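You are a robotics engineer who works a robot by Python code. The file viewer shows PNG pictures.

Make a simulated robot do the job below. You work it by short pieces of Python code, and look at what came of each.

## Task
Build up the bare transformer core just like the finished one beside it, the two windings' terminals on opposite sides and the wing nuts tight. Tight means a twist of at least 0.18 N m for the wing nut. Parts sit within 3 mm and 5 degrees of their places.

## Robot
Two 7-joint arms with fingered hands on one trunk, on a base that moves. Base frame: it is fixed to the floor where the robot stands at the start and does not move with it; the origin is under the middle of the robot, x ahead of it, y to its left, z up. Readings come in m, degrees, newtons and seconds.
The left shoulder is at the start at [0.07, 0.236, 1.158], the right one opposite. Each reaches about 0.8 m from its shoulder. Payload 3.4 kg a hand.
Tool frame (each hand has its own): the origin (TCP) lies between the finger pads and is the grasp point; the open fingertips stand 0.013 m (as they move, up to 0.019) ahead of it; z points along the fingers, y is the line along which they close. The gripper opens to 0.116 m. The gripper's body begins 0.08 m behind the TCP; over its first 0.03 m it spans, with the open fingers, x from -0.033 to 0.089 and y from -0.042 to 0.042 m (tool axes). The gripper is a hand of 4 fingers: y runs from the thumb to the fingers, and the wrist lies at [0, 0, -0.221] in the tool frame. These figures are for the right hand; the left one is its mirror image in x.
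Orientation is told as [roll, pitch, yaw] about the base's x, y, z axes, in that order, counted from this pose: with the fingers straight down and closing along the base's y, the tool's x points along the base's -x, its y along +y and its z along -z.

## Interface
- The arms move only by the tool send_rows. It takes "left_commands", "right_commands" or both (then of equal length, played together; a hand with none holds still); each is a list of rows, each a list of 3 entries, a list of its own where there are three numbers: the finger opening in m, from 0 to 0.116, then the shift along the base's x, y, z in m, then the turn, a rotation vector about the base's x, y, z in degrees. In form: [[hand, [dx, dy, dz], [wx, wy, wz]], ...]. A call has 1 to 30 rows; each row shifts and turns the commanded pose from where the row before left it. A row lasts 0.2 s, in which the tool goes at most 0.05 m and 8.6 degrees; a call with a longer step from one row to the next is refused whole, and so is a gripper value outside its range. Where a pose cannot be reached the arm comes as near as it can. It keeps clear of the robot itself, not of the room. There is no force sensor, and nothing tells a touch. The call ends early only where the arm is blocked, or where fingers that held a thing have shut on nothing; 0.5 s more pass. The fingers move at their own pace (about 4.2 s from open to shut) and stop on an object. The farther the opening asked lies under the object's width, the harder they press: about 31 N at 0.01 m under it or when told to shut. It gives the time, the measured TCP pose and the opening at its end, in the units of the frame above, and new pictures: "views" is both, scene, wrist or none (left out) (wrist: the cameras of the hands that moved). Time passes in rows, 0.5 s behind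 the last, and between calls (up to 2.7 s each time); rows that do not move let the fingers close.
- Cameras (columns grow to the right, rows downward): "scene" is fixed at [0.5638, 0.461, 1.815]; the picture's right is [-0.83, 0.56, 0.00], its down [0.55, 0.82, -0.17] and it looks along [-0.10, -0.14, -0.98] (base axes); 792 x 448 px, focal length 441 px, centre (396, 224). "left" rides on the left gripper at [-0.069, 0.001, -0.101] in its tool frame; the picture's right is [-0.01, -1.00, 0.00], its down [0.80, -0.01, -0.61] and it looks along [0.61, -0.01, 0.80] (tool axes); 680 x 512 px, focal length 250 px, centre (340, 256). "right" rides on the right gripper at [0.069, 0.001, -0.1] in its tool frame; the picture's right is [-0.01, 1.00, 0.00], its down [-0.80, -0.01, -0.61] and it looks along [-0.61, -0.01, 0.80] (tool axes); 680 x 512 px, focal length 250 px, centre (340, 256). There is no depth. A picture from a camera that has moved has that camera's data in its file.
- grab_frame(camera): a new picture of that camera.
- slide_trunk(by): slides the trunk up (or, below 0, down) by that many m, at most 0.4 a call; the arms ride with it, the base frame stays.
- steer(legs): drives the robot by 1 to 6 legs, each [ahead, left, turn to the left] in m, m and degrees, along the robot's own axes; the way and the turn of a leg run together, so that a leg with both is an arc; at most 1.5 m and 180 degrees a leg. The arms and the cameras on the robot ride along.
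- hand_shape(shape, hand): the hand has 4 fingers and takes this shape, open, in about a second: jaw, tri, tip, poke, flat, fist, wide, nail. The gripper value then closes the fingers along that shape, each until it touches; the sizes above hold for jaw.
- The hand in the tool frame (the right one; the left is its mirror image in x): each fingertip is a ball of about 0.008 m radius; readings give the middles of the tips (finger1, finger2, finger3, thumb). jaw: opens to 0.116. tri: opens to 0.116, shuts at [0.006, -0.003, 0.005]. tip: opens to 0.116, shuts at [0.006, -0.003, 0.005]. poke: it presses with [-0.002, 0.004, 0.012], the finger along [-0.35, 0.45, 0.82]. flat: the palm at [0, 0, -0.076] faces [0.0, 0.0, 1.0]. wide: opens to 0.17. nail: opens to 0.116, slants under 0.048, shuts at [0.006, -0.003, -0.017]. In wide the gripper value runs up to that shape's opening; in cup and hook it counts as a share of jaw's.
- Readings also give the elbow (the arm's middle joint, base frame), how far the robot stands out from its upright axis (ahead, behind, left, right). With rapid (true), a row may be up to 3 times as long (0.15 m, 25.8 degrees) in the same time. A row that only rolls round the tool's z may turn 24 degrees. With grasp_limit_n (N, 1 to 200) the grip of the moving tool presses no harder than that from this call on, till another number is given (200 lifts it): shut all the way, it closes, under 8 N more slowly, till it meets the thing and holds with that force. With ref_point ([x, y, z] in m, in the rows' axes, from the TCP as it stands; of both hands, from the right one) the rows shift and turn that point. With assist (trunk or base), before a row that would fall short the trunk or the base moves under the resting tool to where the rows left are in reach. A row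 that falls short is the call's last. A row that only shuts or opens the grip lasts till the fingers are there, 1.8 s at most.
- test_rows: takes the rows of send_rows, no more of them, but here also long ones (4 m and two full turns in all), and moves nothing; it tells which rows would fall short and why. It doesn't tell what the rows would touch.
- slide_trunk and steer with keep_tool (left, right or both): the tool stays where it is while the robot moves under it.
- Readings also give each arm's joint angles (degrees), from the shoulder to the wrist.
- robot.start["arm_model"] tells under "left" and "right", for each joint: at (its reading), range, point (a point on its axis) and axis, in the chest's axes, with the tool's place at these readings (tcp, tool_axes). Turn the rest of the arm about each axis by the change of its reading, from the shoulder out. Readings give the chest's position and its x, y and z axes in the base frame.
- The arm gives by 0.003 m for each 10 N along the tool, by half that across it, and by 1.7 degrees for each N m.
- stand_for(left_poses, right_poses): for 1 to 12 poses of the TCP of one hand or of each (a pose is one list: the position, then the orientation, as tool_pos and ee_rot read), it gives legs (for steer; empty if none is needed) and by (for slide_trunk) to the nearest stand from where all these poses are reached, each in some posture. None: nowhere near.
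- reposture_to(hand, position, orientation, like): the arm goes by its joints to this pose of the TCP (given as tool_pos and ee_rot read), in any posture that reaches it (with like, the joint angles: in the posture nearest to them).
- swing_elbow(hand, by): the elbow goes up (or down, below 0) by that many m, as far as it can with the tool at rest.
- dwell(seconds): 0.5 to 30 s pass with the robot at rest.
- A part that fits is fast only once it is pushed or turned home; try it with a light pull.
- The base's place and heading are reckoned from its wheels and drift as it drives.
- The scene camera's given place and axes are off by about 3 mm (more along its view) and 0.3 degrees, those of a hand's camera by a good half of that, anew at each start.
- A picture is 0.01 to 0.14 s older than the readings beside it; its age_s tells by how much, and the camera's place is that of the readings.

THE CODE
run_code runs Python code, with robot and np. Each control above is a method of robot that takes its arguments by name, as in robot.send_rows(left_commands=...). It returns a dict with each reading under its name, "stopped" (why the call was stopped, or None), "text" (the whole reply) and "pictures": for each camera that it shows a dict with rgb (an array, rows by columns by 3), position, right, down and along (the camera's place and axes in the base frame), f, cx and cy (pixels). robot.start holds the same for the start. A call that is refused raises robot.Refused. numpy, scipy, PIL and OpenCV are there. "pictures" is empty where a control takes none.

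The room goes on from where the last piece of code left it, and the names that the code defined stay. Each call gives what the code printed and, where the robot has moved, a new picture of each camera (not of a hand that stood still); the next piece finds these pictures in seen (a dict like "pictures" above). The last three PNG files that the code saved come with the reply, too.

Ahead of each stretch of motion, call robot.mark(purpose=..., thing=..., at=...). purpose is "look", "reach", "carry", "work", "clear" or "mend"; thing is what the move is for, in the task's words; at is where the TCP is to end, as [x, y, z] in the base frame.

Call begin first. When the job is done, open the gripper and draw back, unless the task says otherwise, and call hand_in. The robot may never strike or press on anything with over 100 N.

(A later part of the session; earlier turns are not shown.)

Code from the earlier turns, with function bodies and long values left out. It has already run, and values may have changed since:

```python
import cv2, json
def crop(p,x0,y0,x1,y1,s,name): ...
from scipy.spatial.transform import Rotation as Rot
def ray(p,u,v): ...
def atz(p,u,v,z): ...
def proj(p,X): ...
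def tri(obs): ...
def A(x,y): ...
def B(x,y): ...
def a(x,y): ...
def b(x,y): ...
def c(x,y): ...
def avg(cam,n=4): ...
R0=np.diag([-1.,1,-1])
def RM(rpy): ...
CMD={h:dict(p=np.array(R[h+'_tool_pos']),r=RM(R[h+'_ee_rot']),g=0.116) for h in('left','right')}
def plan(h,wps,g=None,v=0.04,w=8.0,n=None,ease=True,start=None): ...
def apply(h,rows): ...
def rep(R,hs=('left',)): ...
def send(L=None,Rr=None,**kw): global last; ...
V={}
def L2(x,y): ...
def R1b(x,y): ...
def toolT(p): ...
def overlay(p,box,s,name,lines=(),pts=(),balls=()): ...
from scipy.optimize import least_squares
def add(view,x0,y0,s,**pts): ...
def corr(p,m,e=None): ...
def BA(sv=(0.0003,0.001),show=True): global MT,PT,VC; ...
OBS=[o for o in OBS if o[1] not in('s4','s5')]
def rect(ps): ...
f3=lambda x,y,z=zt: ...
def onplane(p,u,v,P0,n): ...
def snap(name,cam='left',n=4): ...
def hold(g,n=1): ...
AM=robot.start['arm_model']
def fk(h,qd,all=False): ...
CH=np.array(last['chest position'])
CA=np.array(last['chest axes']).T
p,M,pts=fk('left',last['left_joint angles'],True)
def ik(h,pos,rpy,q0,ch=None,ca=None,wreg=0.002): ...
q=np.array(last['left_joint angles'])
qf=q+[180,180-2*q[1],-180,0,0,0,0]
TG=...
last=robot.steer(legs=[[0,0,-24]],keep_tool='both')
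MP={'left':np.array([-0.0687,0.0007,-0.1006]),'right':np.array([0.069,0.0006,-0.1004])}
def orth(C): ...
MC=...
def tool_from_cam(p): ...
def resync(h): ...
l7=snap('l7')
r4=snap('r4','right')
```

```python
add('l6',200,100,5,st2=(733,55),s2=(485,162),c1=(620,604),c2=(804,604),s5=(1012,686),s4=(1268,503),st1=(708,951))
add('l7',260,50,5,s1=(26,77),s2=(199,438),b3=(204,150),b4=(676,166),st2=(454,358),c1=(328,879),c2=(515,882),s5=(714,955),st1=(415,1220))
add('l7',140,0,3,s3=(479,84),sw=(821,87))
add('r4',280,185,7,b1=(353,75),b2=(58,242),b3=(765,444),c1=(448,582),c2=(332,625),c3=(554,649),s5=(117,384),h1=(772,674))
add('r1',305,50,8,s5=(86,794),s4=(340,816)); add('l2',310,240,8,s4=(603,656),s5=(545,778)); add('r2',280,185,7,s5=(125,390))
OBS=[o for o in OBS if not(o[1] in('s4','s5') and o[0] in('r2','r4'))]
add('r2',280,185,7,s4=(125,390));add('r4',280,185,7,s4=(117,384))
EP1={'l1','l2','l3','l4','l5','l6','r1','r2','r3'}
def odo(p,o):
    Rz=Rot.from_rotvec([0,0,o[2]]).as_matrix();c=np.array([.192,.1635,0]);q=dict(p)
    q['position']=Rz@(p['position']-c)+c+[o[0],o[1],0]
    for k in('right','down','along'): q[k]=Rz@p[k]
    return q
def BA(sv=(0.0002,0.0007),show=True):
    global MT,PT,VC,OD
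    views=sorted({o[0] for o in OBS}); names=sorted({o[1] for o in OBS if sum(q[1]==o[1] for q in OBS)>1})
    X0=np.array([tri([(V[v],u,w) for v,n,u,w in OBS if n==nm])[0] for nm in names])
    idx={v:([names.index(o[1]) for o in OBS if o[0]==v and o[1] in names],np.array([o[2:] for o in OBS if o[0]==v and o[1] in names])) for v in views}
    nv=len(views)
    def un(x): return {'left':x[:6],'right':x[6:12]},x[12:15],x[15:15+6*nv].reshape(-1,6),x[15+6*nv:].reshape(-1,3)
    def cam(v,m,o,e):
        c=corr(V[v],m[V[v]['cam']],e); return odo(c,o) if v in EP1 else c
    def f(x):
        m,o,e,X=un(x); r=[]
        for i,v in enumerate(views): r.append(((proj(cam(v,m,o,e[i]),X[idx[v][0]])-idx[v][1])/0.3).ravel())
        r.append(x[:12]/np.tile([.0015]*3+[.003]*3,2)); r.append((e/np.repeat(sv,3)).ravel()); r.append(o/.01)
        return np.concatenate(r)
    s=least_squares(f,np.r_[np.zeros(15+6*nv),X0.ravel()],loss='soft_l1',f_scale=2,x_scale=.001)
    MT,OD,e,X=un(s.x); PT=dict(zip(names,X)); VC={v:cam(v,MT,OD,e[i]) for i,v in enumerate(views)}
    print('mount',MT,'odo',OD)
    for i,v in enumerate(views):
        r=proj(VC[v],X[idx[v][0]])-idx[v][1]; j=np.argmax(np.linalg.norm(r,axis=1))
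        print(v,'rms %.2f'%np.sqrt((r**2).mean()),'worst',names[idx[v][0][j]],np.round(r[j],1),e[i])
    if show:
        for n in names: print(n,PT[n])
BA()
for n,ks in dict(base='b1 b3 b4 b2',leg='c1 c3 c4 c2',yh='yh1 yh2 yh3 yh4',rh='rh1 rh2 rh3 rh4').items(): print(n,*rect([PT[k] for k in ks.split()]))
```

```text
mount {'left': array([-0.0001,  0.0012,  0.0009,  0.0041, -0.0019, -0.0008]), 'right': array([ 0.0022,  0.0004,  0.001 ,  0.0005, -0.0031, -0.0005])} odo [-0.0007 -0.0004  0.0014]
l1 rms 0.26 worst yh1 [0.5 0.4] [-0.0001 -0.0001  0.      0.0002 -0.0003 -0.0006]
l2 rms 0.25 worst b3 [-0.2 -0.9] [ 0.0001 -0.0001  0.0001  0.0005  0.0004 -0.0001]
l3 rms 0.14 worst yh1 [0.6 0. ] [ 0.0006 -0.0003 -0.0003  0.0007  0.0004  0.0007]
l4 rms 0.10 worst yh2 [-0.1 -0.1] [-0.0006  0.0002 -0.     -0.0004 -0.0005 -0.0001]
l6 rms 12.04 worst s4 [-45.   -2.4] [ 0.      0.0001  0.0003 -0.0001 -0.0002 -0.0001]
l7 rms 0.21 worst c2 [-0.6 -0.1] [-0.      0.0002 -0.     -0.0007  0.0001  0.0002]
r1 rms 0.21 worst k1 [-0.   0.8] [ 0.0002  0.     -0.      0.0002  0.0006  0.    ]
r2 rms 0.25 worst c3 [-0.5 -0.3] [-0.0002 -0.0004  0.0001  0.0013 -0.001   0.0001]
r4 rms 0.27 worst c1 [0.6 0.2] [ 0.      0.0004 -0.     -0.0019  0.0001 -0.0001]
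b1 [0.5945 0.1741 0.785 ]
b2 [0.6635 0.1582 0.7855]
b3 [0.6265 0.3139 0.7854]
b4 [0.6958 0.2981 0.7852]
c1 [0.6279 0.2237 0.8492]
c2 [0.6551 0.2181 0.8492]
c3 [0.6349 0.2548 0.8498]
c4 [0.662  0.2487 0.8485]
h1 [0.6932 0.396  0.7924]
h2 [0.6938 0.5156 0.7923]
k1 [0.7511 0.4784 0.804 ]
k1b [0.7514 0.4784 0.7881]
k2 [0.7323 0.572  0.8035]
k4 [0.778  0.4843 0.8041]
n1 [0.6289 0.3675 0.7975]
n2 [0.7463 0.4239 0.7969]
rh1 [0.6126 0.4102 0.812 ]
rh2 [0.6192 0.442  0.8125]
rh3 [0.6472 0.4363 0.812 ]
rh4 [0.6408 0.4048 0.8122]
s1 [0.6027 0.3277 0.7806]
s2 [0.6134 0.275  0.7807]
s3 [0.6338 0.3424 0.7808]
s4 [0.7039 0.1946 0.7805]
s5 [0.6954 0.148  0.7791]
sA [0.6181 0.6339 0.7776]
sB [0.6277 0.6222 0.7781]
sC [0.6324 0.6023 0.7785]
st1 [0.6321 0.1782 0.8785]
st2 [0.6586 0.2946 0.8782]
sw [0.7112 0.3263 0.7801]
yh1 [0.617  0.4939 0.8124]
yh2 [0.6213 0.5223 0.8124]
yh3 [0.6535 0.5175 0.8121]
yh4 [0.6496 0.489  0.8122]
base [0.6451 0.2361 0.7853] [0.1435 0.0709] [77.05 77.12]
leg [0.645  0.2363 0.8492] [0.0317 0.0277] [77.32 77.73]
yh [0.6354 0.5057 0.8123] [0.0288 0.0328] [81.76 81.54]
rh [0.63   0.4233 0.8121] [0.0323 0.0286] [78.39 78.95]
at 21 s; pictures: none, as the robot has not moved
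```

```python
OBS=[(v,'s6' if (v,n)==('l6','s4') else n,u,w) for v,n,u,w in OBS]; add('l3',0,125,5,s6=(326,986))
BA(sv=(0.0004,0.001),show=False)
for n,ks in dict(base='b1 b3 b4 b2',leg='c1 c3 c4 c2',yh='yh1 yh2 yh3 yh4',rh='rh1 rh2 rh3 rh4').items(): print(n,*rect([PT[k] for k in ks.split()]))
print(PT['st1'],PT['st2'])
from scipy.ndimage import map_coordinates
def edgepts(p,segs,rng=2.0,step=2.0,thr=12):
    """segs: list of (A,B) 3D. Returns (seg index, u, v) of the strongest colour edge near each sample."""
    im=p['rgb'].astype(float);out=[];ss=np.arange(-rng-1.5,rng+1.51,.125)
    for i,(A_,B_) in enumerate(segs):
        a_,b_=proj(p,np.array([A_,B_]));L=np.linalg.norm(b_-a_);d=(b_-a_)/L;n=np.array([-d[1],d[0]])
        for t in np.linspace(0,L,max(2,int(L/step))):
            c=a_+d*t;xy=c+np.outer(ss,n)-.5
            pr=np.stack([map_coordinates(im[...,k],[xy[:,1],xy[:,0]],order=1,mode='nearest') for k in range(3)],1)
            g=np.linalg.norm(pr[8:]-pr[:-8],axis=1);s2=ss[4:-4];m=np.abs(s2)<=rng;j=np.argmax(g*m)
            if g[j]<thr or abs(s2[j])>=rng: continue
            w=np.clip(g-.5*g[j],0,None)*(np.abs(s2-s2[j])<=1);out.append((i,*(c+n*(w@s2)/w.sum())))
    return np.array(out)
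def edgeres(p,segs,E):
    S_=np.array(segs);i=E[:,0].astype(int);a_=proj(p,S_[:,0])[i];b_=proj(p,S_[:,1])[i];d=b_-a_;d/=np.linalg.norm(d,axis=1)[:,None]
    e=E[:,1:]-a_;return d[:,0]*e[:,1]-d[:,1]*e[:,0]
def fitedges(items,x0,sig,rngs=(3,1.5,1.2),thr=12):
    """items: list of (picture, model(x)->segs)"""
    x=np.array(x0,float);x0=x.copy();sig=np.array(sig)
    for rg in rngs:
        Es=[edgepts(p,m(x),rg,thr=thr) for p,m in items]
        f=lambda y:np.r_[np.concatenate([edgeres(p,m(y),E) for (p,m),E in zip(items,Es)])/.5,(y-x0)/sig]
        s=least_squares(f,x,loss='soft_l1',x_scale=sig);x=s.x
    print(' n',[len(E) for E in Es],'rms',[round(float(np.sqrt(np.mean(edgeres(p,m(x),E)**2))),2) for (p,m),E in zip(items,Es)])
    return x
def place(x,segs):
    """object frame: a along the long axis (yaw), b across, z up; x = pos + rpy(deg)"""
    return np.array(segs)@RM(x[3:6]).as_matrix().T+x[:3]
# the camera stands on the +a side; origin = middle of the winding's top
def wind_segs(x):
    ha,hb,oa,ob,H=x[6:11];k=.85
    S_=[[(ha,-hb*k,0),(ha,hb*k,0)],[(-ha,-hb*k,0),(-ha,hb*k,0)],[(-ha*k,hb,0),(ha*k,hb,0)],[(-ha*k,-hb,0),(ha*k,-hb,0)],
        [(oa,-.021,0),(oa,.021,0)],[(-oa,-.025,0),(-oa,.025,0)],[(-.009,ob,0),(.012,ob,0)],[(-.009,-ob,0),(.012,-ob,0)],
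        [(-.014,hb,-H),(.002,hb,-H)],[(-.014,-hb,-H),(.002,-hb,-H)],[(oa,-.025,-H),(oa,.025,-H)]]
    return place(x,S_)
t,r=tool_from_cam(V['l4']);l4=VC['l4']
xw4=fitedges([(l4,wind_segs)],[*np.mean([PT['yh%d'%i] for i in(1,2,3,4)],0),0,0,171.6,.0164,.0144,.031,.029,.023],[.003,.003,.0001,.2,.2,2,.001,.001,.001,.001,.002]);print(xw4)
l7=VC['l7'];t,r=tool_from_cam(V['l7'])
xw=fitedges([(l7,wind_segs)],[*t,0,0,78,*xw4[6:]],[.003,.003,.003,2,2,2]+[1e-5]*5,rngs=(5,3,1.5,1.2));print(xw,t,r.as_euler('xyz',degrees=True))
overlay(l7,(260,140,430,300),7,'a.png',lines=wind_segs(xw))
def box(a,b,z0,z1):
    c=[(a,b),(-a,b),(-a,-b),(a,-b)]
    return [[(*c[i],z),(*c[(i+1)%4],z)] for z in(z0,z1) for i in range(4)]
overlay(VC['r4'],(300,260,400,345),12,'b.png',lines=place(xw,box(xw[8],xw[9],0,-xw[10])+box(xw[6],xw[7],0,0)))
```

```text
mount {'left': array([-0.0003,  0.0012,  0.0007,  0.0034, -0.0009, -0.0003]), 'right': array([ 0.0011,  0.0004,  0.0014,  0.0005, -0.0007,  0.0003])} odo [-0.0007 -0.0003  0.0014]
l1 rms 0.25 worst yh1 [0.5 0.4] [-0.0003 -0.0002  0.0001  0.0003 -0.0002 -0.0009]
l2 rms 0.23 worst b3 [-0.2 -0.9] [ 0.0001 -0.0003  0.0002  0.0006  0.0001 -0.0002]
l3 rms 0.13 worst yh1 [0.5 0.1] [ 0.0007 -0.0004 -0.0005  0.0007  0.0002  0.0007]
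l4 rms 0.07 worst yh2 [-0.1 -0.2] [-0.0006  0.0002 -0.0001 -0.0003 -0.0003 -0.0001]
l6 rms 0.07 worst st2 [0.1 0.1] [ 0.0001  0.0003  0.0005 -0.0003 -0.      0.0002]
l7 rms 0.20 worst c2 [-0.6 -0.2] [-0.      0.0004 -0.0002 -0.0006  0.0002  0.0003]
r1 rms 0.19 worst k1 [0.  0.8] [ 0.0002  0.     -0.0001  0.0003  0.0004 -0.0001]
r2 rms 0.22 worst b3 [-0.4  0.4] [-0.0002 -0.0007  0.0003  0.001  -0.0007  0.0001]
r4 rms 0.23 worst c1 [0.6 0.1] [ 0.0001  0.0006 -0.0001 -0.0013  0.0002 -0.0001]
base [0.6452 0.2359 0.7852] [0.1435 0.071 ] [77.05 77.17]
leg [0.6451 0.236  0.8491] [0.0318 0.0277] [77.33 77.73]
yh [0.6354 0.5058 0.8124] [0.0288 0.0328] [81.79 81.56]
rh [0.63   0.4233 0.8121] [0.0324 0.0287] [78.41 78.96]
[0.6321 0.1778 0.8785] [0.6587 0.2944 0.8779]
 n [302] rms [0.19]
[  0.6354   0.5058   0.8124   0.1007   0.0476 171.7435   0.0164   0.0144
   0.0308   0.0289   0.0234]
 n [305] rms [0.4]
[ 0.6447  0.2509  0.914   0.1345  1.3068 78.1946  0.0164  0.0144  0.0308
  0.0289  0.0234] [0.6453 0.2509 0.9136] [ 0.2864  0.1549 78.0893]
at 21 s; pictures: a.png, b.png
```

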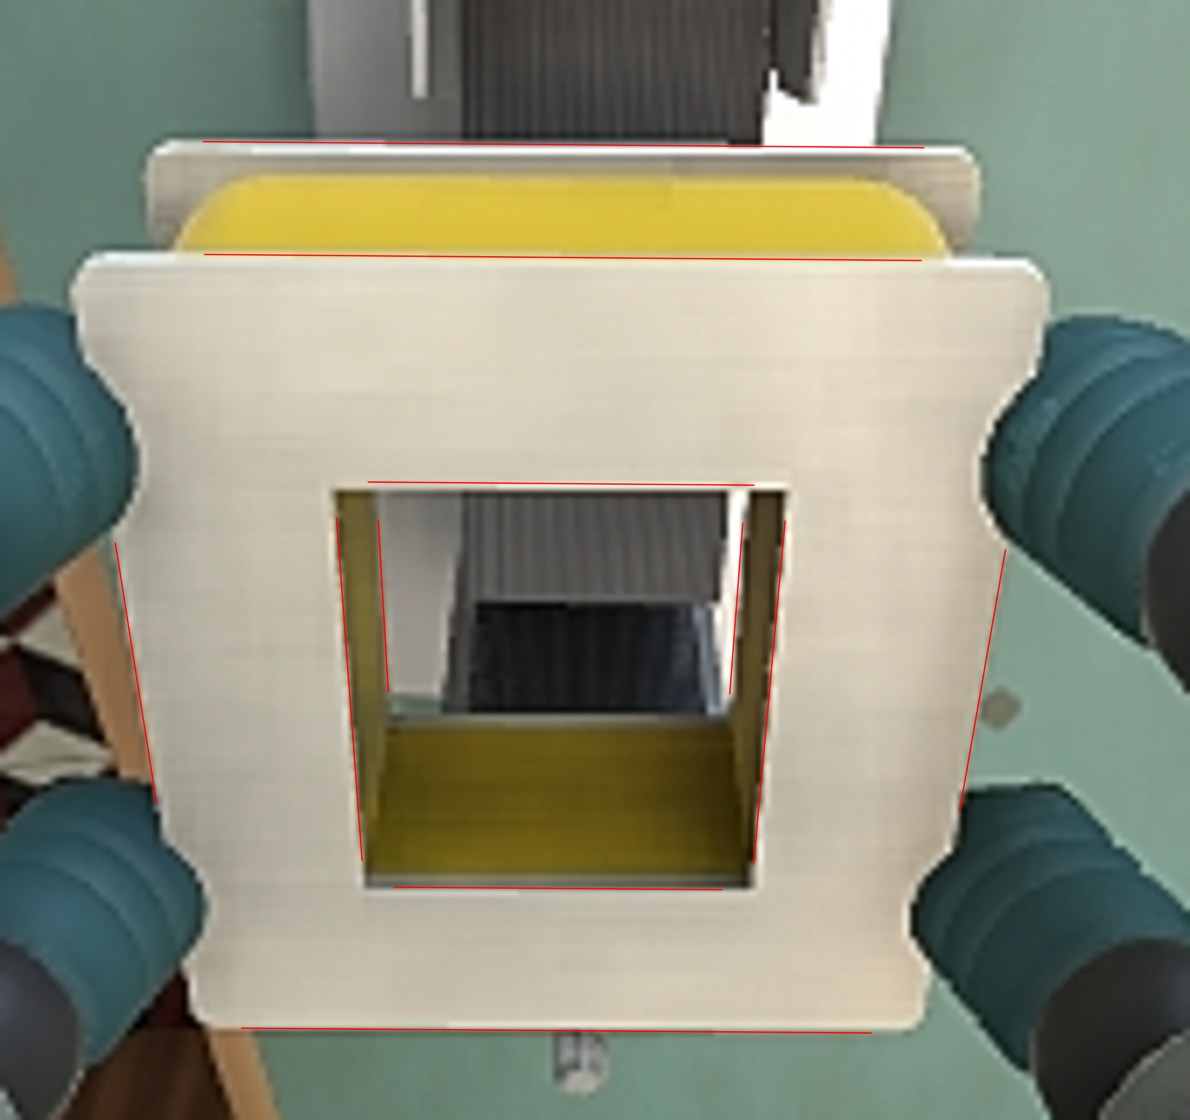

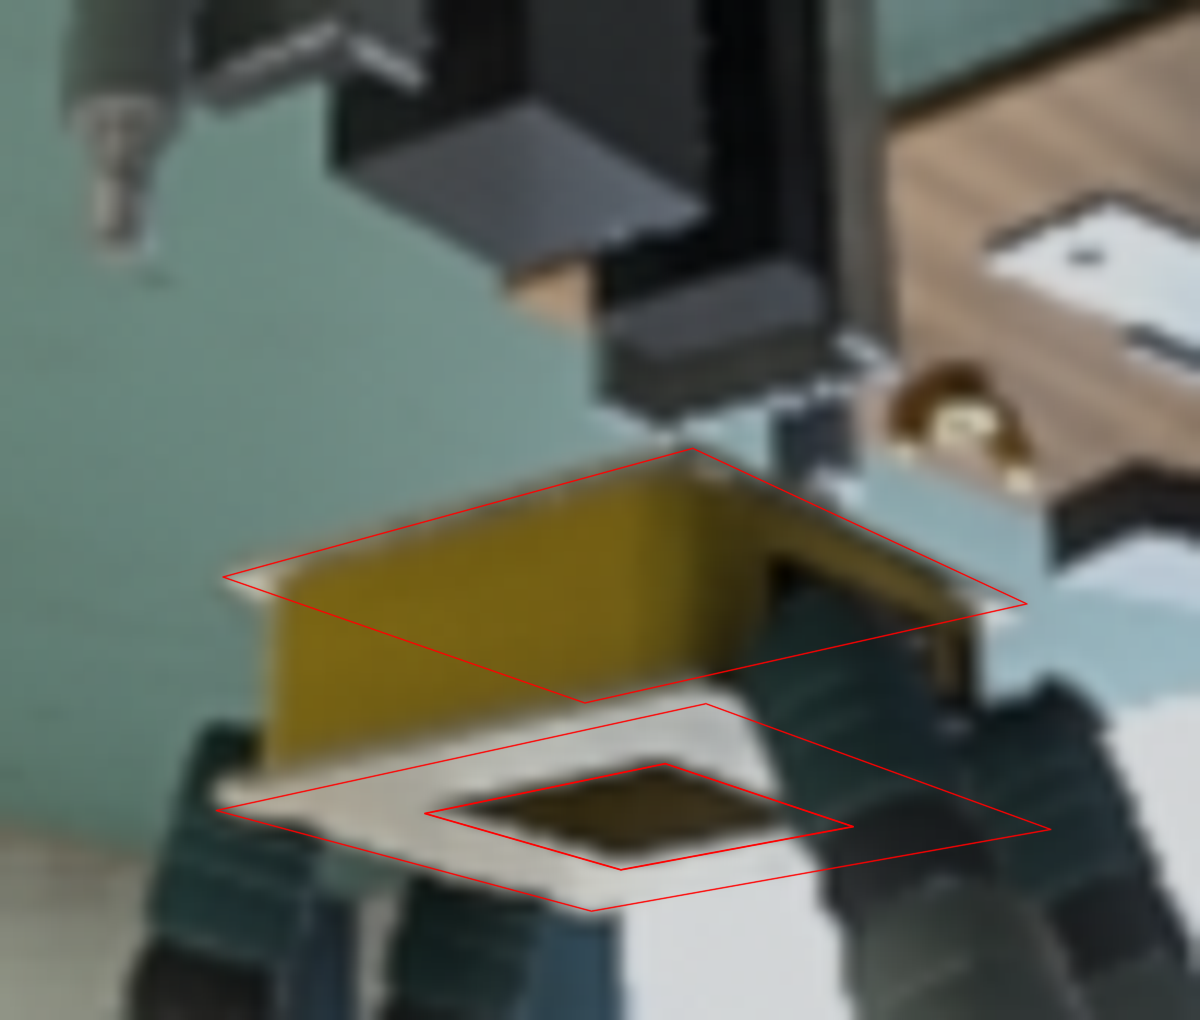

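```python
def wind_segs(x):
    ha,hb,oa,ob,H=x[6:11];k=.85
    S_=[[(ha,-hb*k,0),(ha,hb*k,0)],[(-ha,-hb*k,0),(-ha,hb*k,0)],[(-ha*k,hb,0),(ha*k,hb,0)],[(-ha*k,-hb,0),(ha*k,-hb,0)],
        [(-oa,-.025,0),(-oa,.025,0)],[(-.009,ob,0),(.012,ob,0)],[(-.009,-ob,0),(.012,-ob,0)],
        [(-.014,hb,-H),(.002,hb,-H)],[(-.014,-hb,-H),(.002,-hb,-H)],[(oa,-.025,-H),(oa,.025,-H)],[(-ha,-hb*k,-H),(-ha,hb*k,-H)]]
    return place(x,S_)
for nm in('l6','l7'):
    t,r=tool_from_cam(V[nm])
    xw=fitedges([(VC[nm],wind_segs)],[*t,0,0,78,*xw4[6:]],[.003,.003,.003,2,2,2]+[5e-5]*4+[3e-4],rngs=(5,3,1.5,1.2));print(xw,'\n ',t,r.as_euler('xyz',degrees=True))
overlay(l7,(260,140,430,300),7,'a.png',lines=wind_segs(xw))
```

```text
n [273] rms [0.33]
[ 0.6453  0.2461  0.9144 -0.0401  0.3752 77.694   0.0164  0.0144  0.0308
  0.0289  0.0232] 
  [0.6466 0.2463 0.9145] [ 0.095   0.1676 77.5045]
 n [273] rms [0.24]
[ 0.6447  0.2507  0.9141  0.1955  0.3304 78.2821  0.0164  0.0144  0.0308
  0.0289  0.0233] 
  [0.6453 0.2509 0.9136] [ 0.2864  0.1549 78.0893]
at 21 s; pictures: a.png
```

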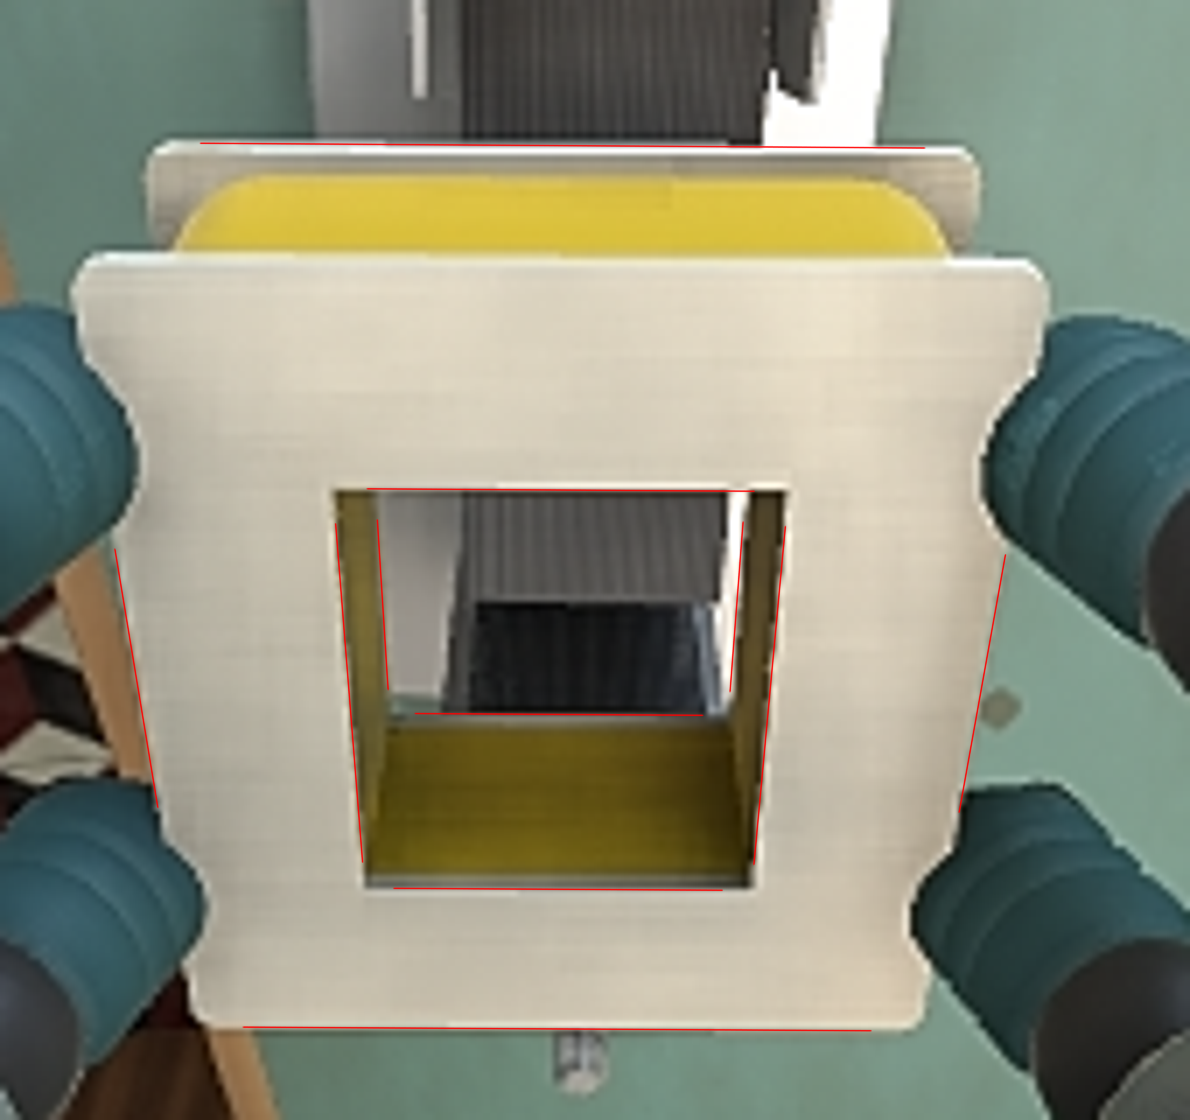

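```python
def go(L=None,Rr=None,**kw):
    a={}
    if L: a['left_commands']=L
    if Rr: a['right_commands']=Rr
    tx=robot.test_rows(**a)['text']
    if not tx.startswith('every row'): raise RuntimeError(tx)
    r=send(L,Rr,**kw)
    ex=[l for l in r['text'].split('\n') if not any(l.startswith(k) for k in('clock','left_','right_','trunk tr','robot x','stands','chest'))]
    if ex: print(ex)
    return r
def delta_to(x,pos,rpy,h='left'):
    """commanded tool pose that takes the held thing from pose x to (pos, rpy)"""
    D=RM(rpy)*RM(x[3:6]).inv()
    return np.array(pos)+D.apply(CMD[h]['p']-x[:3]),D*CMD[h]['r']
CC=np.array([0.6452,0.2360]);YAW=77.1;ZL=0.8491
p_,r_=delta_to(xw,[*CC,ZL+.0233+.004],[0,0,YAW])
go(plan('left',[(p_+[0,0,.015],r_),(p_,r_)],v=[.012,.006]))
l8=snap('l8');r5=snap('r5','right')
crop(l8,250,20,430,310,5,'a.png')
```

```text
t 22.4 stopped None
left [0.6464, 0.2366, 0.8783] [0.0, -0.2, 76.9] open 0.0521 | cmd [0.6458 0.2362 0.8759] [ 0.1 -0.2 76.9] 
  q [-49.9, 111.3, 34.5, 129.3, -90.5, 68.2, 69.0] elbow [0.5744, 0.5088, 1.2155] 
  tips [[-0.0194, 0.0334, 0.0049], [0.0193, 0.0335, 0.0047], [0.0185, -0.0346, 0.004], [-0.0183, -0.0342, 0.0035]]
["left joints allow a turn about the tool's z of: [240.0, -100.0]"]
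l8 cam in cmd frame [-0.0679  0.0016 -0.1023] [-0.0081 -1.     -0.0013] [ 0.6072 -0.006   0.7945]
r5 cam in cmd frame [ 0.0692  0.0006 -0.1006] [-0.0094  1.     -0.0006] [-0.608  -0.0053  0.794 ]
at 22 s; pictures: scene, left, a.png
```

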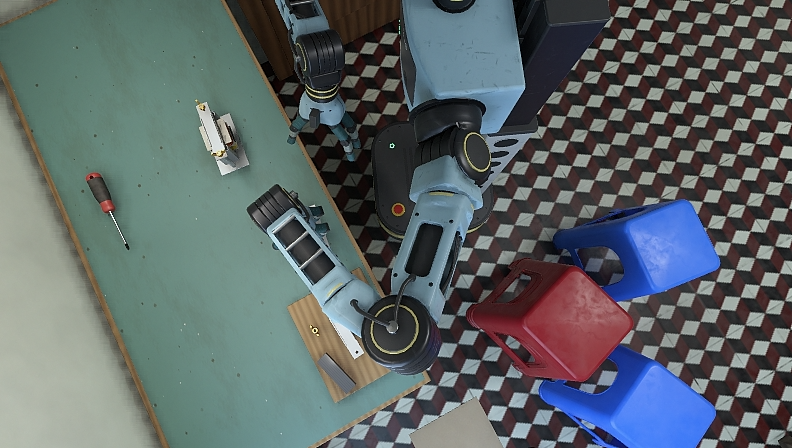

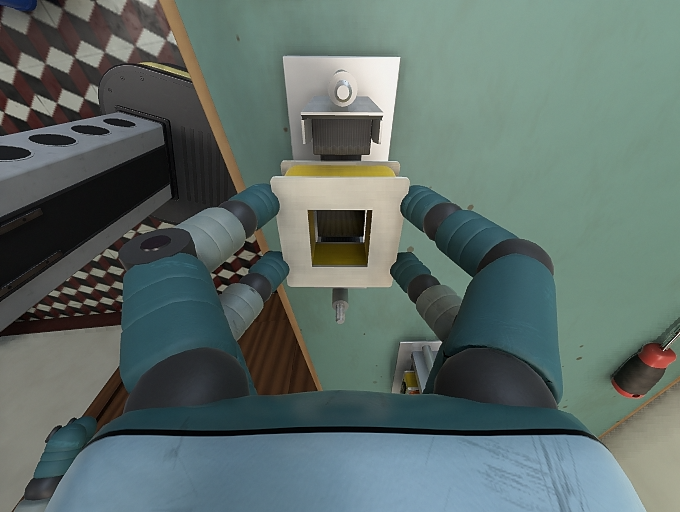

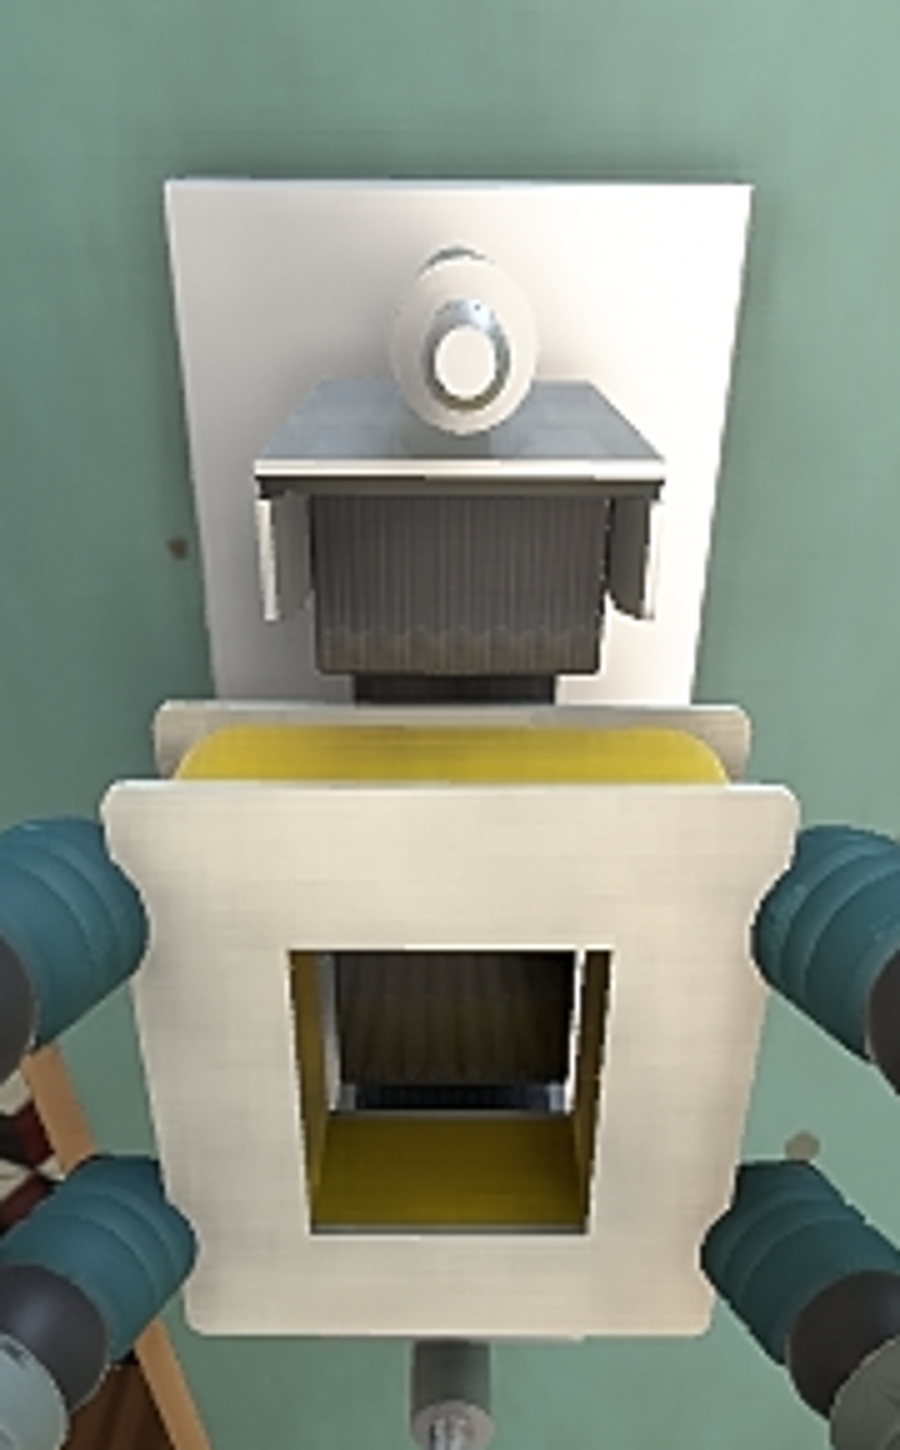

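```python
add('l8',250,20,5,b3=(164,181),b4=(755,185),st2=(464,362),s2=(177,547),s5=(803,1147),c1=(342,1082),c2=(564,1083),o1=(317,674),o2=(598,674))
add('l6',200,100,5,o1=(612,270),o2=(829,273))
BA(sv=(0.0004,0.001),show=False)
for n,ks in dict(base='b1 b3 b4 b2',leg='c1 c3 c4 c2').items(): print(n,*rect([PT[k] for k in ks.split()]))
def inco(X,x=None):
    x=np.array([*CC,ZL,0,0,YAW]) if x is None else x
    return RM(x[3:6]).inv().apply(np.array(X)-x[:3])
for k in 'b1 b2 b3 b4 c1 c2 c3 c4 o1 o2 st1 st2'.split(): print(k,inco(PT[k]))
l8=VC['l8'];t,r=tool_from_cam(V['l8'])
xw=fitedges([(l8,wind_segs)],[*t,0,0,77,*xw[6:]],[.003,.003,.003,.3,.3,2]+[5e-5]*4+[1e-4],rngs=(2,1.5,1.2));print(xw,inco(xw[:3]))
print('by carry-over',inco(l8['position']+np.stack([l8[k] for k in('right','down','along')],1)@(np.stack([VC['l7'][k] for k in('right','down','along')])@(np.array([0.6447,0.2507,0.9141])-l7['position']))))
xc=np.array([*CC,ZL,0,0,YAW])
overlay(l8,(290,190,390,330),9,'a.png',lines=list(wind_segs(xw))+list(place(xc,box(.016,.014,0,0))),pts=place(xc,[(-.06,0,.029)]))
```

```text
mount {'left': array([-0.0003,  0.0012,  0.0007,  0.0032, -0.0009, -0.0003]), 'right': array([ 0.0011,  0.0004,  0.0014,  0.0005, -0.0007,  0.0003])} odo [-0.0009  0.      0.0005]
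l1 rms 0.25 worst yh1 [0.5 0.4] [-0.0003 -0.0002  0.0001  0.0004 -0.0002 -0.0009]
l2 rms 0.23 worst b3 [-0.2 -0.9] [ 0.0001 -0.0003  0.0002  0.0006  0.0001 -0.0003]
l3 rms 0.13 worst yh1 [0.5 0.1] [ 0.0007 -0.0003 -0.0005  0.0007  0.0001  0.0007]
l4 rms 0.08 worst yh2 [-0.  -0.2] [-0.0006  0.0002 -0.0001 -0.0003 -0.0003 -0.0001]
l6 rms 0.10 worst o2 [0.1 0.2] [ 0.0001  0.0004  0.0005 -0.0002 -0.0001  0.0002]
l7 rms 0.24 worst c2 [-0.8 -0.1] [-0.0001  0.0005 -0.0002 -0.0006 -0.      0.0007]
l8 rms 0.17 worst c1 [-0.3  0.3] [ 0.0001 -0.0002  0.0001 -0.0003  0.0004 -0.0004]
r1 rms 0.19 worst k1 [0.  0.8] [ 0.0002  0.     -0.0001  0.0003  0.0004 -0.0001]
r2 rms 0.22 worst b3 [-0.4  0.4] [-0.0002 -0.0006  0.0003  0.0009 -0.0007  0.0001]
r4 rms 0.22 worst c1 [0.5 0.1] [ 0.0001  0.0006 -0.0001 -0.0013  0.0002  0.    ]
base [0.645  0.2359 0.7853] [0.1435 0.071 ] [76.98 77.12]
leg [0.6449 0.236  0.8492] [0.0318 0.0276] [77.27 77.58]
b1 [-0.0719  0.0356 -0.064 ]
b2 [-0.0719 -0.0351 -0.0636]
b3 [ 0.0716  0.0356 -0.0637]
b4 [ 0.0716 -0.0356 -0.0638]
c1 [-0.0162  0.014   0.0001]
c2 [-0.0158 -0.0135  0.0002]
c3 [0.0157 0.0142 0.0007]
c4 [ 0.0158 -0.0135 -0.0006]
o1 [ 0.0317  0.014  -0.0004]
o2 [ 0.0343 -0.0128  0.0084]
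st1 [-0.0598 -0.      0.0295]
st2 [ 0.0598 -0.      0.0289]
 n [273] rms [0.24]
[ 0.6444  0.2357  0.8773  0.2426  0.0765 76.9519  0.0164  0.0144  0.0308
  0.0289  0.0234] [-0.0005  0.0007  0.0282]
by carry-over [-0.0004  0.0006  0.0283]
at 22 s; pictures: a.png
```

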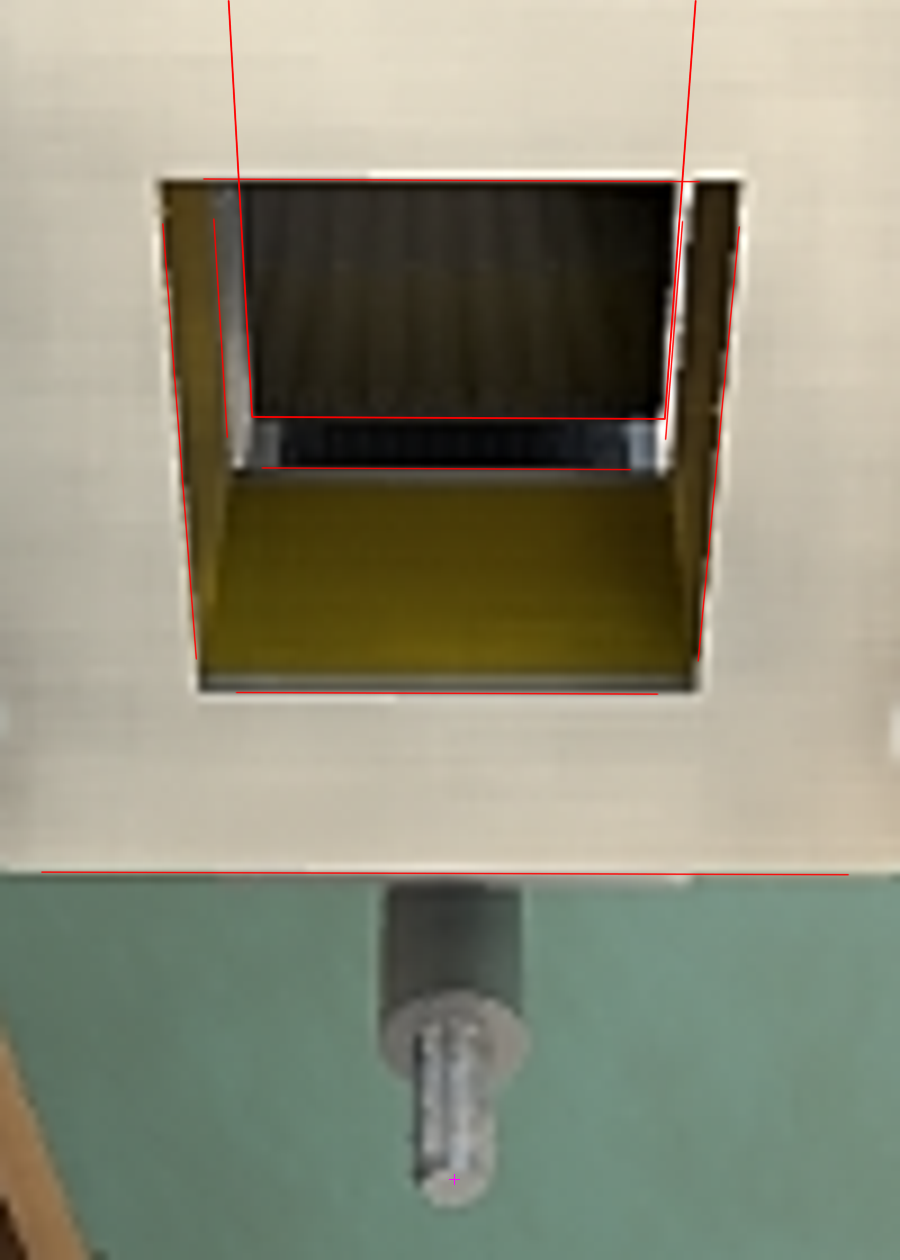

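```python
CC=np.array([0.6450,0.2359]);YAW=77.05;ZL=0.8492;xc=np.array([*CC,ZL,0,0,YAW])
def cvec(a,b,z): return RM([0,0,YAW]).apply([a,b,z])
def core_segs(x):
    zb=-.0638
    return place(x,[[(.0717,-.033,zb),(.0717,.033,zb)],[(.07,.0355,zb),(.025,.0355,zb)],[(.07,-.0355,zb),(.025,-.0355,zb)],
      [(.032,-.013,0),(.032,.013,0)]])
def pnp(name,pts,sig=(.001,.002)):
    """refine one view by known points: pts = [(X,u,v)]"""
    p=V[name];X=np.array([q[0] for q in pts]);U=np.array([q[1:] for q in pts])
    f=lambda e:np.r_[((proj(corr(p,MT[p['cam']],e),X)-U)/.3).ravel(),e/np.repeat(sig,3)]
    s=least_squares(f,np.zeros(6),x_scale=.001);VC[name]=corr(p,MT[p['cam']],s.x);print(name,'corr',s.x,'res',np.round(s.fun[:-6]*.3,1));return VC[name]
go(plan('left',[(CMD['left']['p']+cvec(.0004,-.0004,-.004),RM([0,0,.1])*CMD['left']['r'])],v=.002))
l9=snap('l9')
crop(l9,250,20,430,330,5,'a.png');crop(l9,290,190,390,330,9,'b.png')
```

```text
t 23.6 stopped None
left [0.6467, 0.2366, 0.8736] [-0.1, -0.2, 76.9] open 0.0521 | cmd [0.6462 0.2365 0.8719] [ 0.1 -0.2 77. ] 
  q [-47.4, 113.4, 30.5, 128.8, -89.7, 65.5, 68.8] elbow [0.5745, 0.5073, 1.2207] 
  tips [[-0.0194, 0.0334, 0.0049], [0.0193, 0.0335, 0.0047], [0.0185, -0.0346, 0.004], [-0.0183, -0.0342, 0.0035]]
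["left joints allow a turn about the tool's z of: [240.0, -100.0]"]
l9 cam in cmd frame [-0.069   0.0001 -0.1011] [-0.0079 -0.9999 -0.003 ] [ 0.6064 -0.0072  0.7952]
at 24 s; pictures: scene, left, a.png, b.png
```

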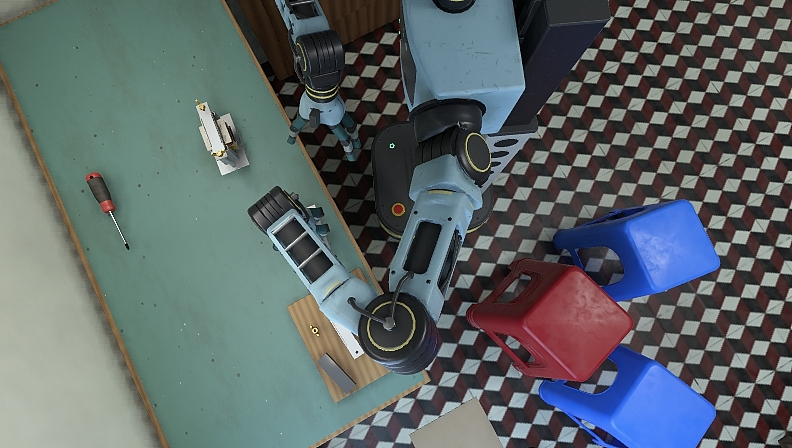

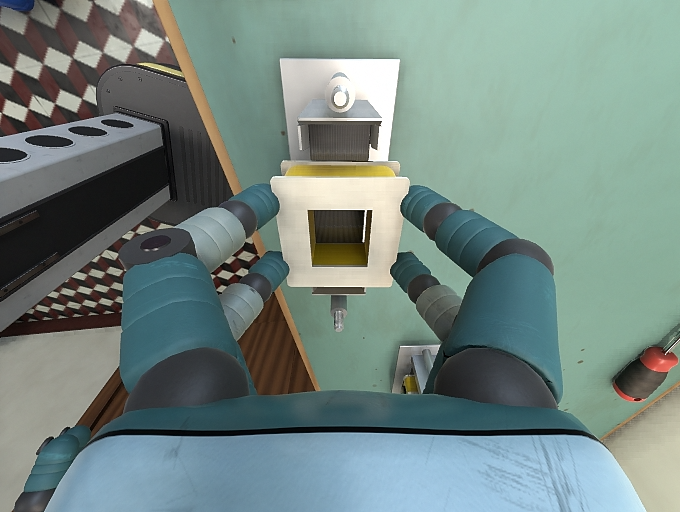

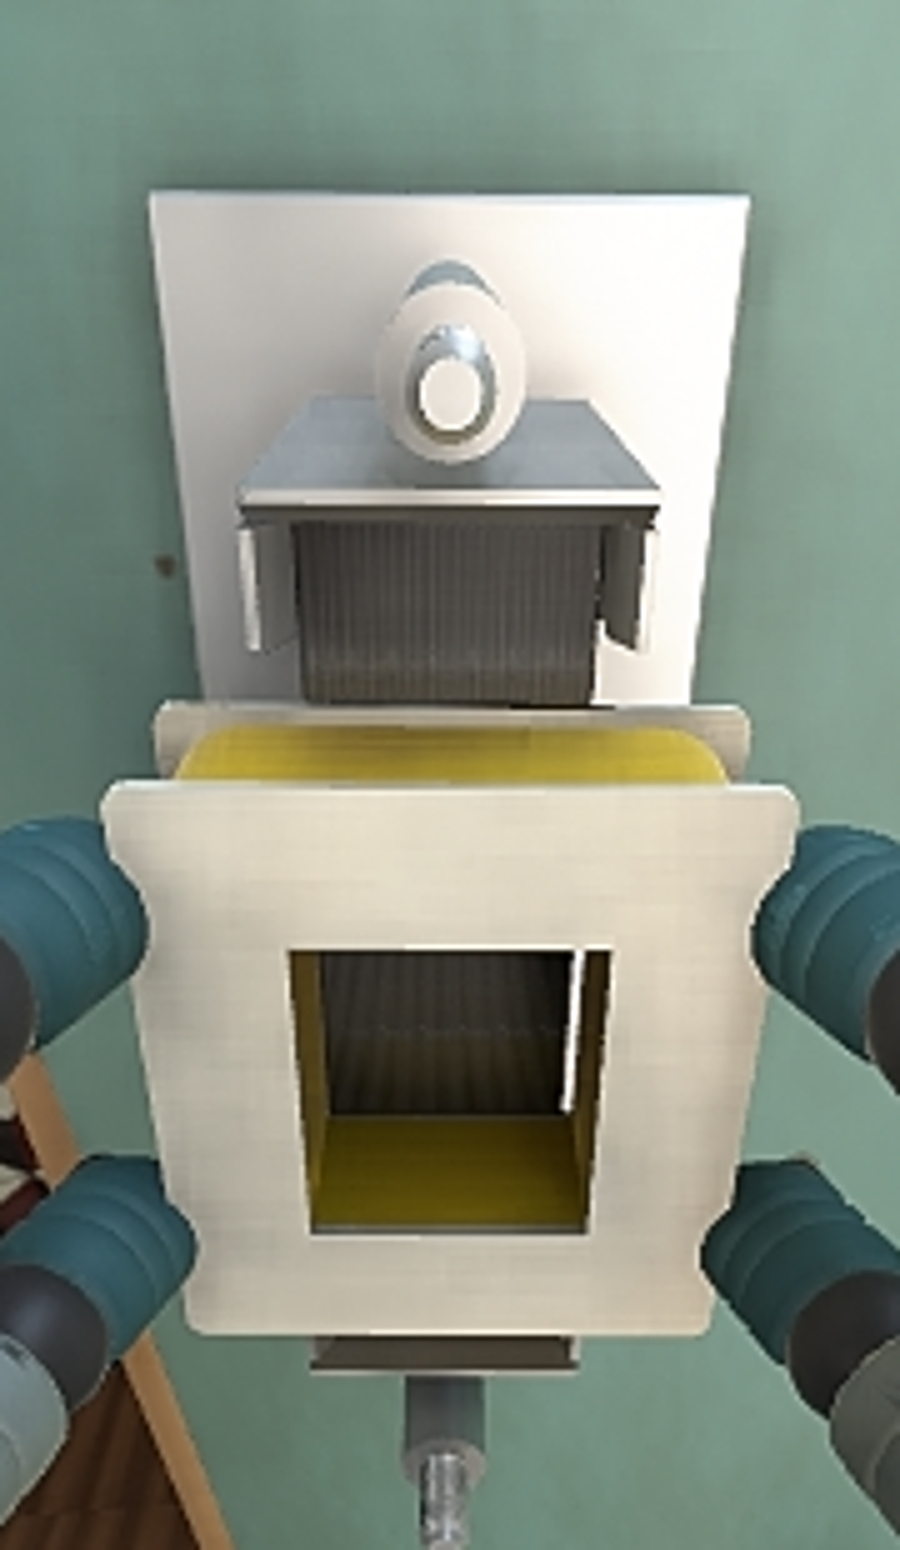

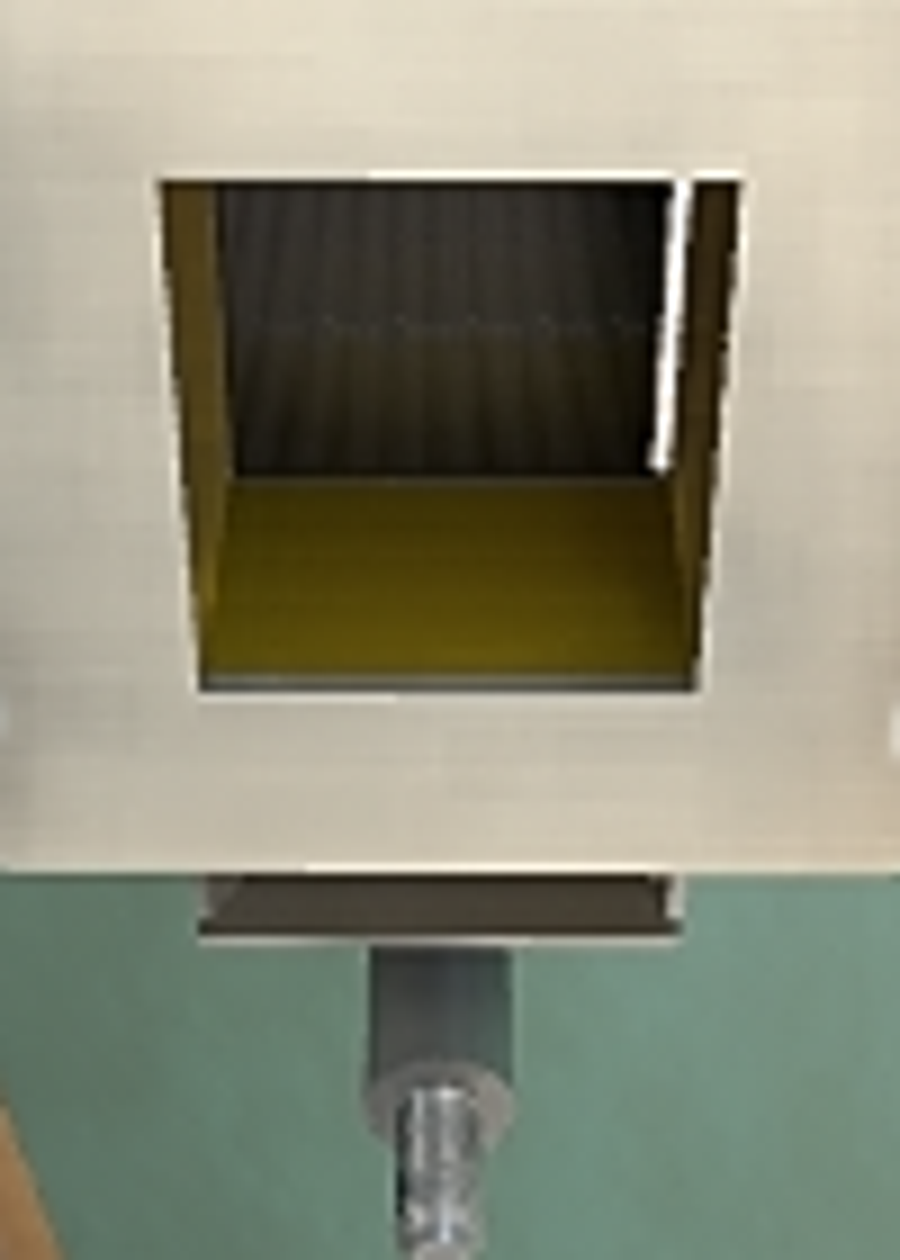

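```python
def U(x0,y0,s,**pts): return [(PT[n],x0+x/s,y0+y/s) for n,(x,y) in pts.items()]
l9=pnp('l9',U(250,20,5,b3=(149,194),b4=(751,198),st2=(450,394),s2=(165,566),st1=(444,1543)))
def camM(p): return np.stack([p[k] for k in('right','down','along')],1)
def carry(x,p0,p1):
    D=camM(p1)@camM(p0).T
    return np.r_[p1['position']+D@(x[:3]-p0['position']),(Rot.from_matrix(D)*RM(x[3:6])).as_euler('xyz',degrees=True),x[6:]]
x9=carry(xw,l8,l9);print(x9,inco(x9[:3]),inco(place(x9,[0,0,-.0234])))
```

```text
l9 corr [-0.0008  0.0003 -0.0004 -0.0018  0.      0.0001] res [-0.   0.1 -0.2  0.1 -0.1 -0.1  0.2 -0.3  0.   0.2]
[ 0.6457  0.2368  0.8729  0.1458  0.1054 76.9997  0.0164  0.0144  0.0308
  0.0289  0.0234] [ 0.0011 -0.0005  0.0237] [ 0.001  -0.0005  0.0003]
at 24 s; pictures: none, as the robot has not moved
```

```python
def track(p0,p1,X,hw=6,sr=8):
    """find in p1 the patch that p0 shows round the point X (local warp by the level plane through X)"""
    a0=proj(p0,X);a1=proj(p1,X)
    J0=np.stack([(proj(p0,X+d)-a0) for d in([1e-4,0,0],[0,1e-4,0])],1);J1=np.stack([(proj(p1,X+d)-a1) for d in([1e-4,0,0],[0,1e-4,0])],1)
    Aff=J0@np.linalg.inv(J1);s=4
    def samp(p,c,A_,h):
        g=np.arange(-h*s,h*s+1)/s;G=np.stack(np.meshgrid(g,g),-1)@A_.T+c-.5
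        return cv2.remap(p['rgb'].astype(np.float32),G[...,0].astype(np.float32),G[...,1].astype(np.float32),cv2.INTER_CUBIC)
    m=cv2.matchTemplate(samp(p1,a1,np.eye(2),hw+sr),samp(p0,a0,Aff,hw),cv2.TM_CCOEFF_NORMED)
    j,i=np.unravel_index(m.argmax(),m.shape);o=np.array([i,j],float)
    if 0<i<m.shape[1]-1 and 0<j<m.shape[0]-1:
        o+=[.5*(m[j,i-1]-m[j,i+1])/(m[j,i-1]-2*m[j,i]+m[j,i+1]),.5*(m[j-1,i]-m[j+1,i])/(m[j-1,i]-2*m[j,i]+m[j+1,i])]
    return a1+(o-sr*s)/s,float(m.max())
def auto(name,ref,names,minc=.8):
    p=corr(V[name],MT[V[name]['cam']]);pts=[]
    for n in names:
        uv,c=track(VC[ref],p,PT[n])
        if c>minc: pts.append((PT[n],*uv))
        else: print('skip',n,round(c,2))
    return pnp(name,pts)
go(plan('left',[(CMD['left']['p']+cvec(-.0009,.0005,0),None)],v=.002))
snap('l10');l10=auto('l10','l9',['b3','b4','st2','s2','s1','st1'])
x10=carry(xw,l8,l10);print(x10[:6],inco(place(x10,[0,0,-.0234])))
crop(l10,290,190,390,330,9,'b.png')
```

```text
t 24.2 stopped None
left [0.6468, 0.235, 0.8721] [-0.1, -0.2, 76.9] open 0.0521 | cmd [0.6456 0.2357 0.8719] [ 0.1 -0.2 77. ] 
  q [-47.5, 113.7, 30.5, 128.8, -89.7, 65.3, 69.1] elbow [0.5749, 0.5033, 1.2228] 
  tips [[-0.0194, 0.0334, 0.0049], [0.0193, 0.0335, 0.0047], [0.0185, -0.0346, 0.004], [-0.0183, -0.0342, 0.0035]]
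["left joints allow a turn about the tool's z of: [240.0, -100.0]"]
l10 cam in cmd frame [-0.0685  0.001  -0.1014] [-0.0089 -1.     -0.0033] [ 0.6058 -0.008   0.7956]
l10 corr [ 0.     -0.0003 -0.0003 -0.0015 -0.0003  0.0002] res [-0.  -0.1  0.   0.   0.1 -0.1  0.   0.1 -0.   0.1 -0.1 -0. ]
[ 0.6451  0.236   0.8726  0.144   0.0417 77.039 ] [ 0.0001 -0.      0.    ]
at 24 s; pictures: scene, b.png
```

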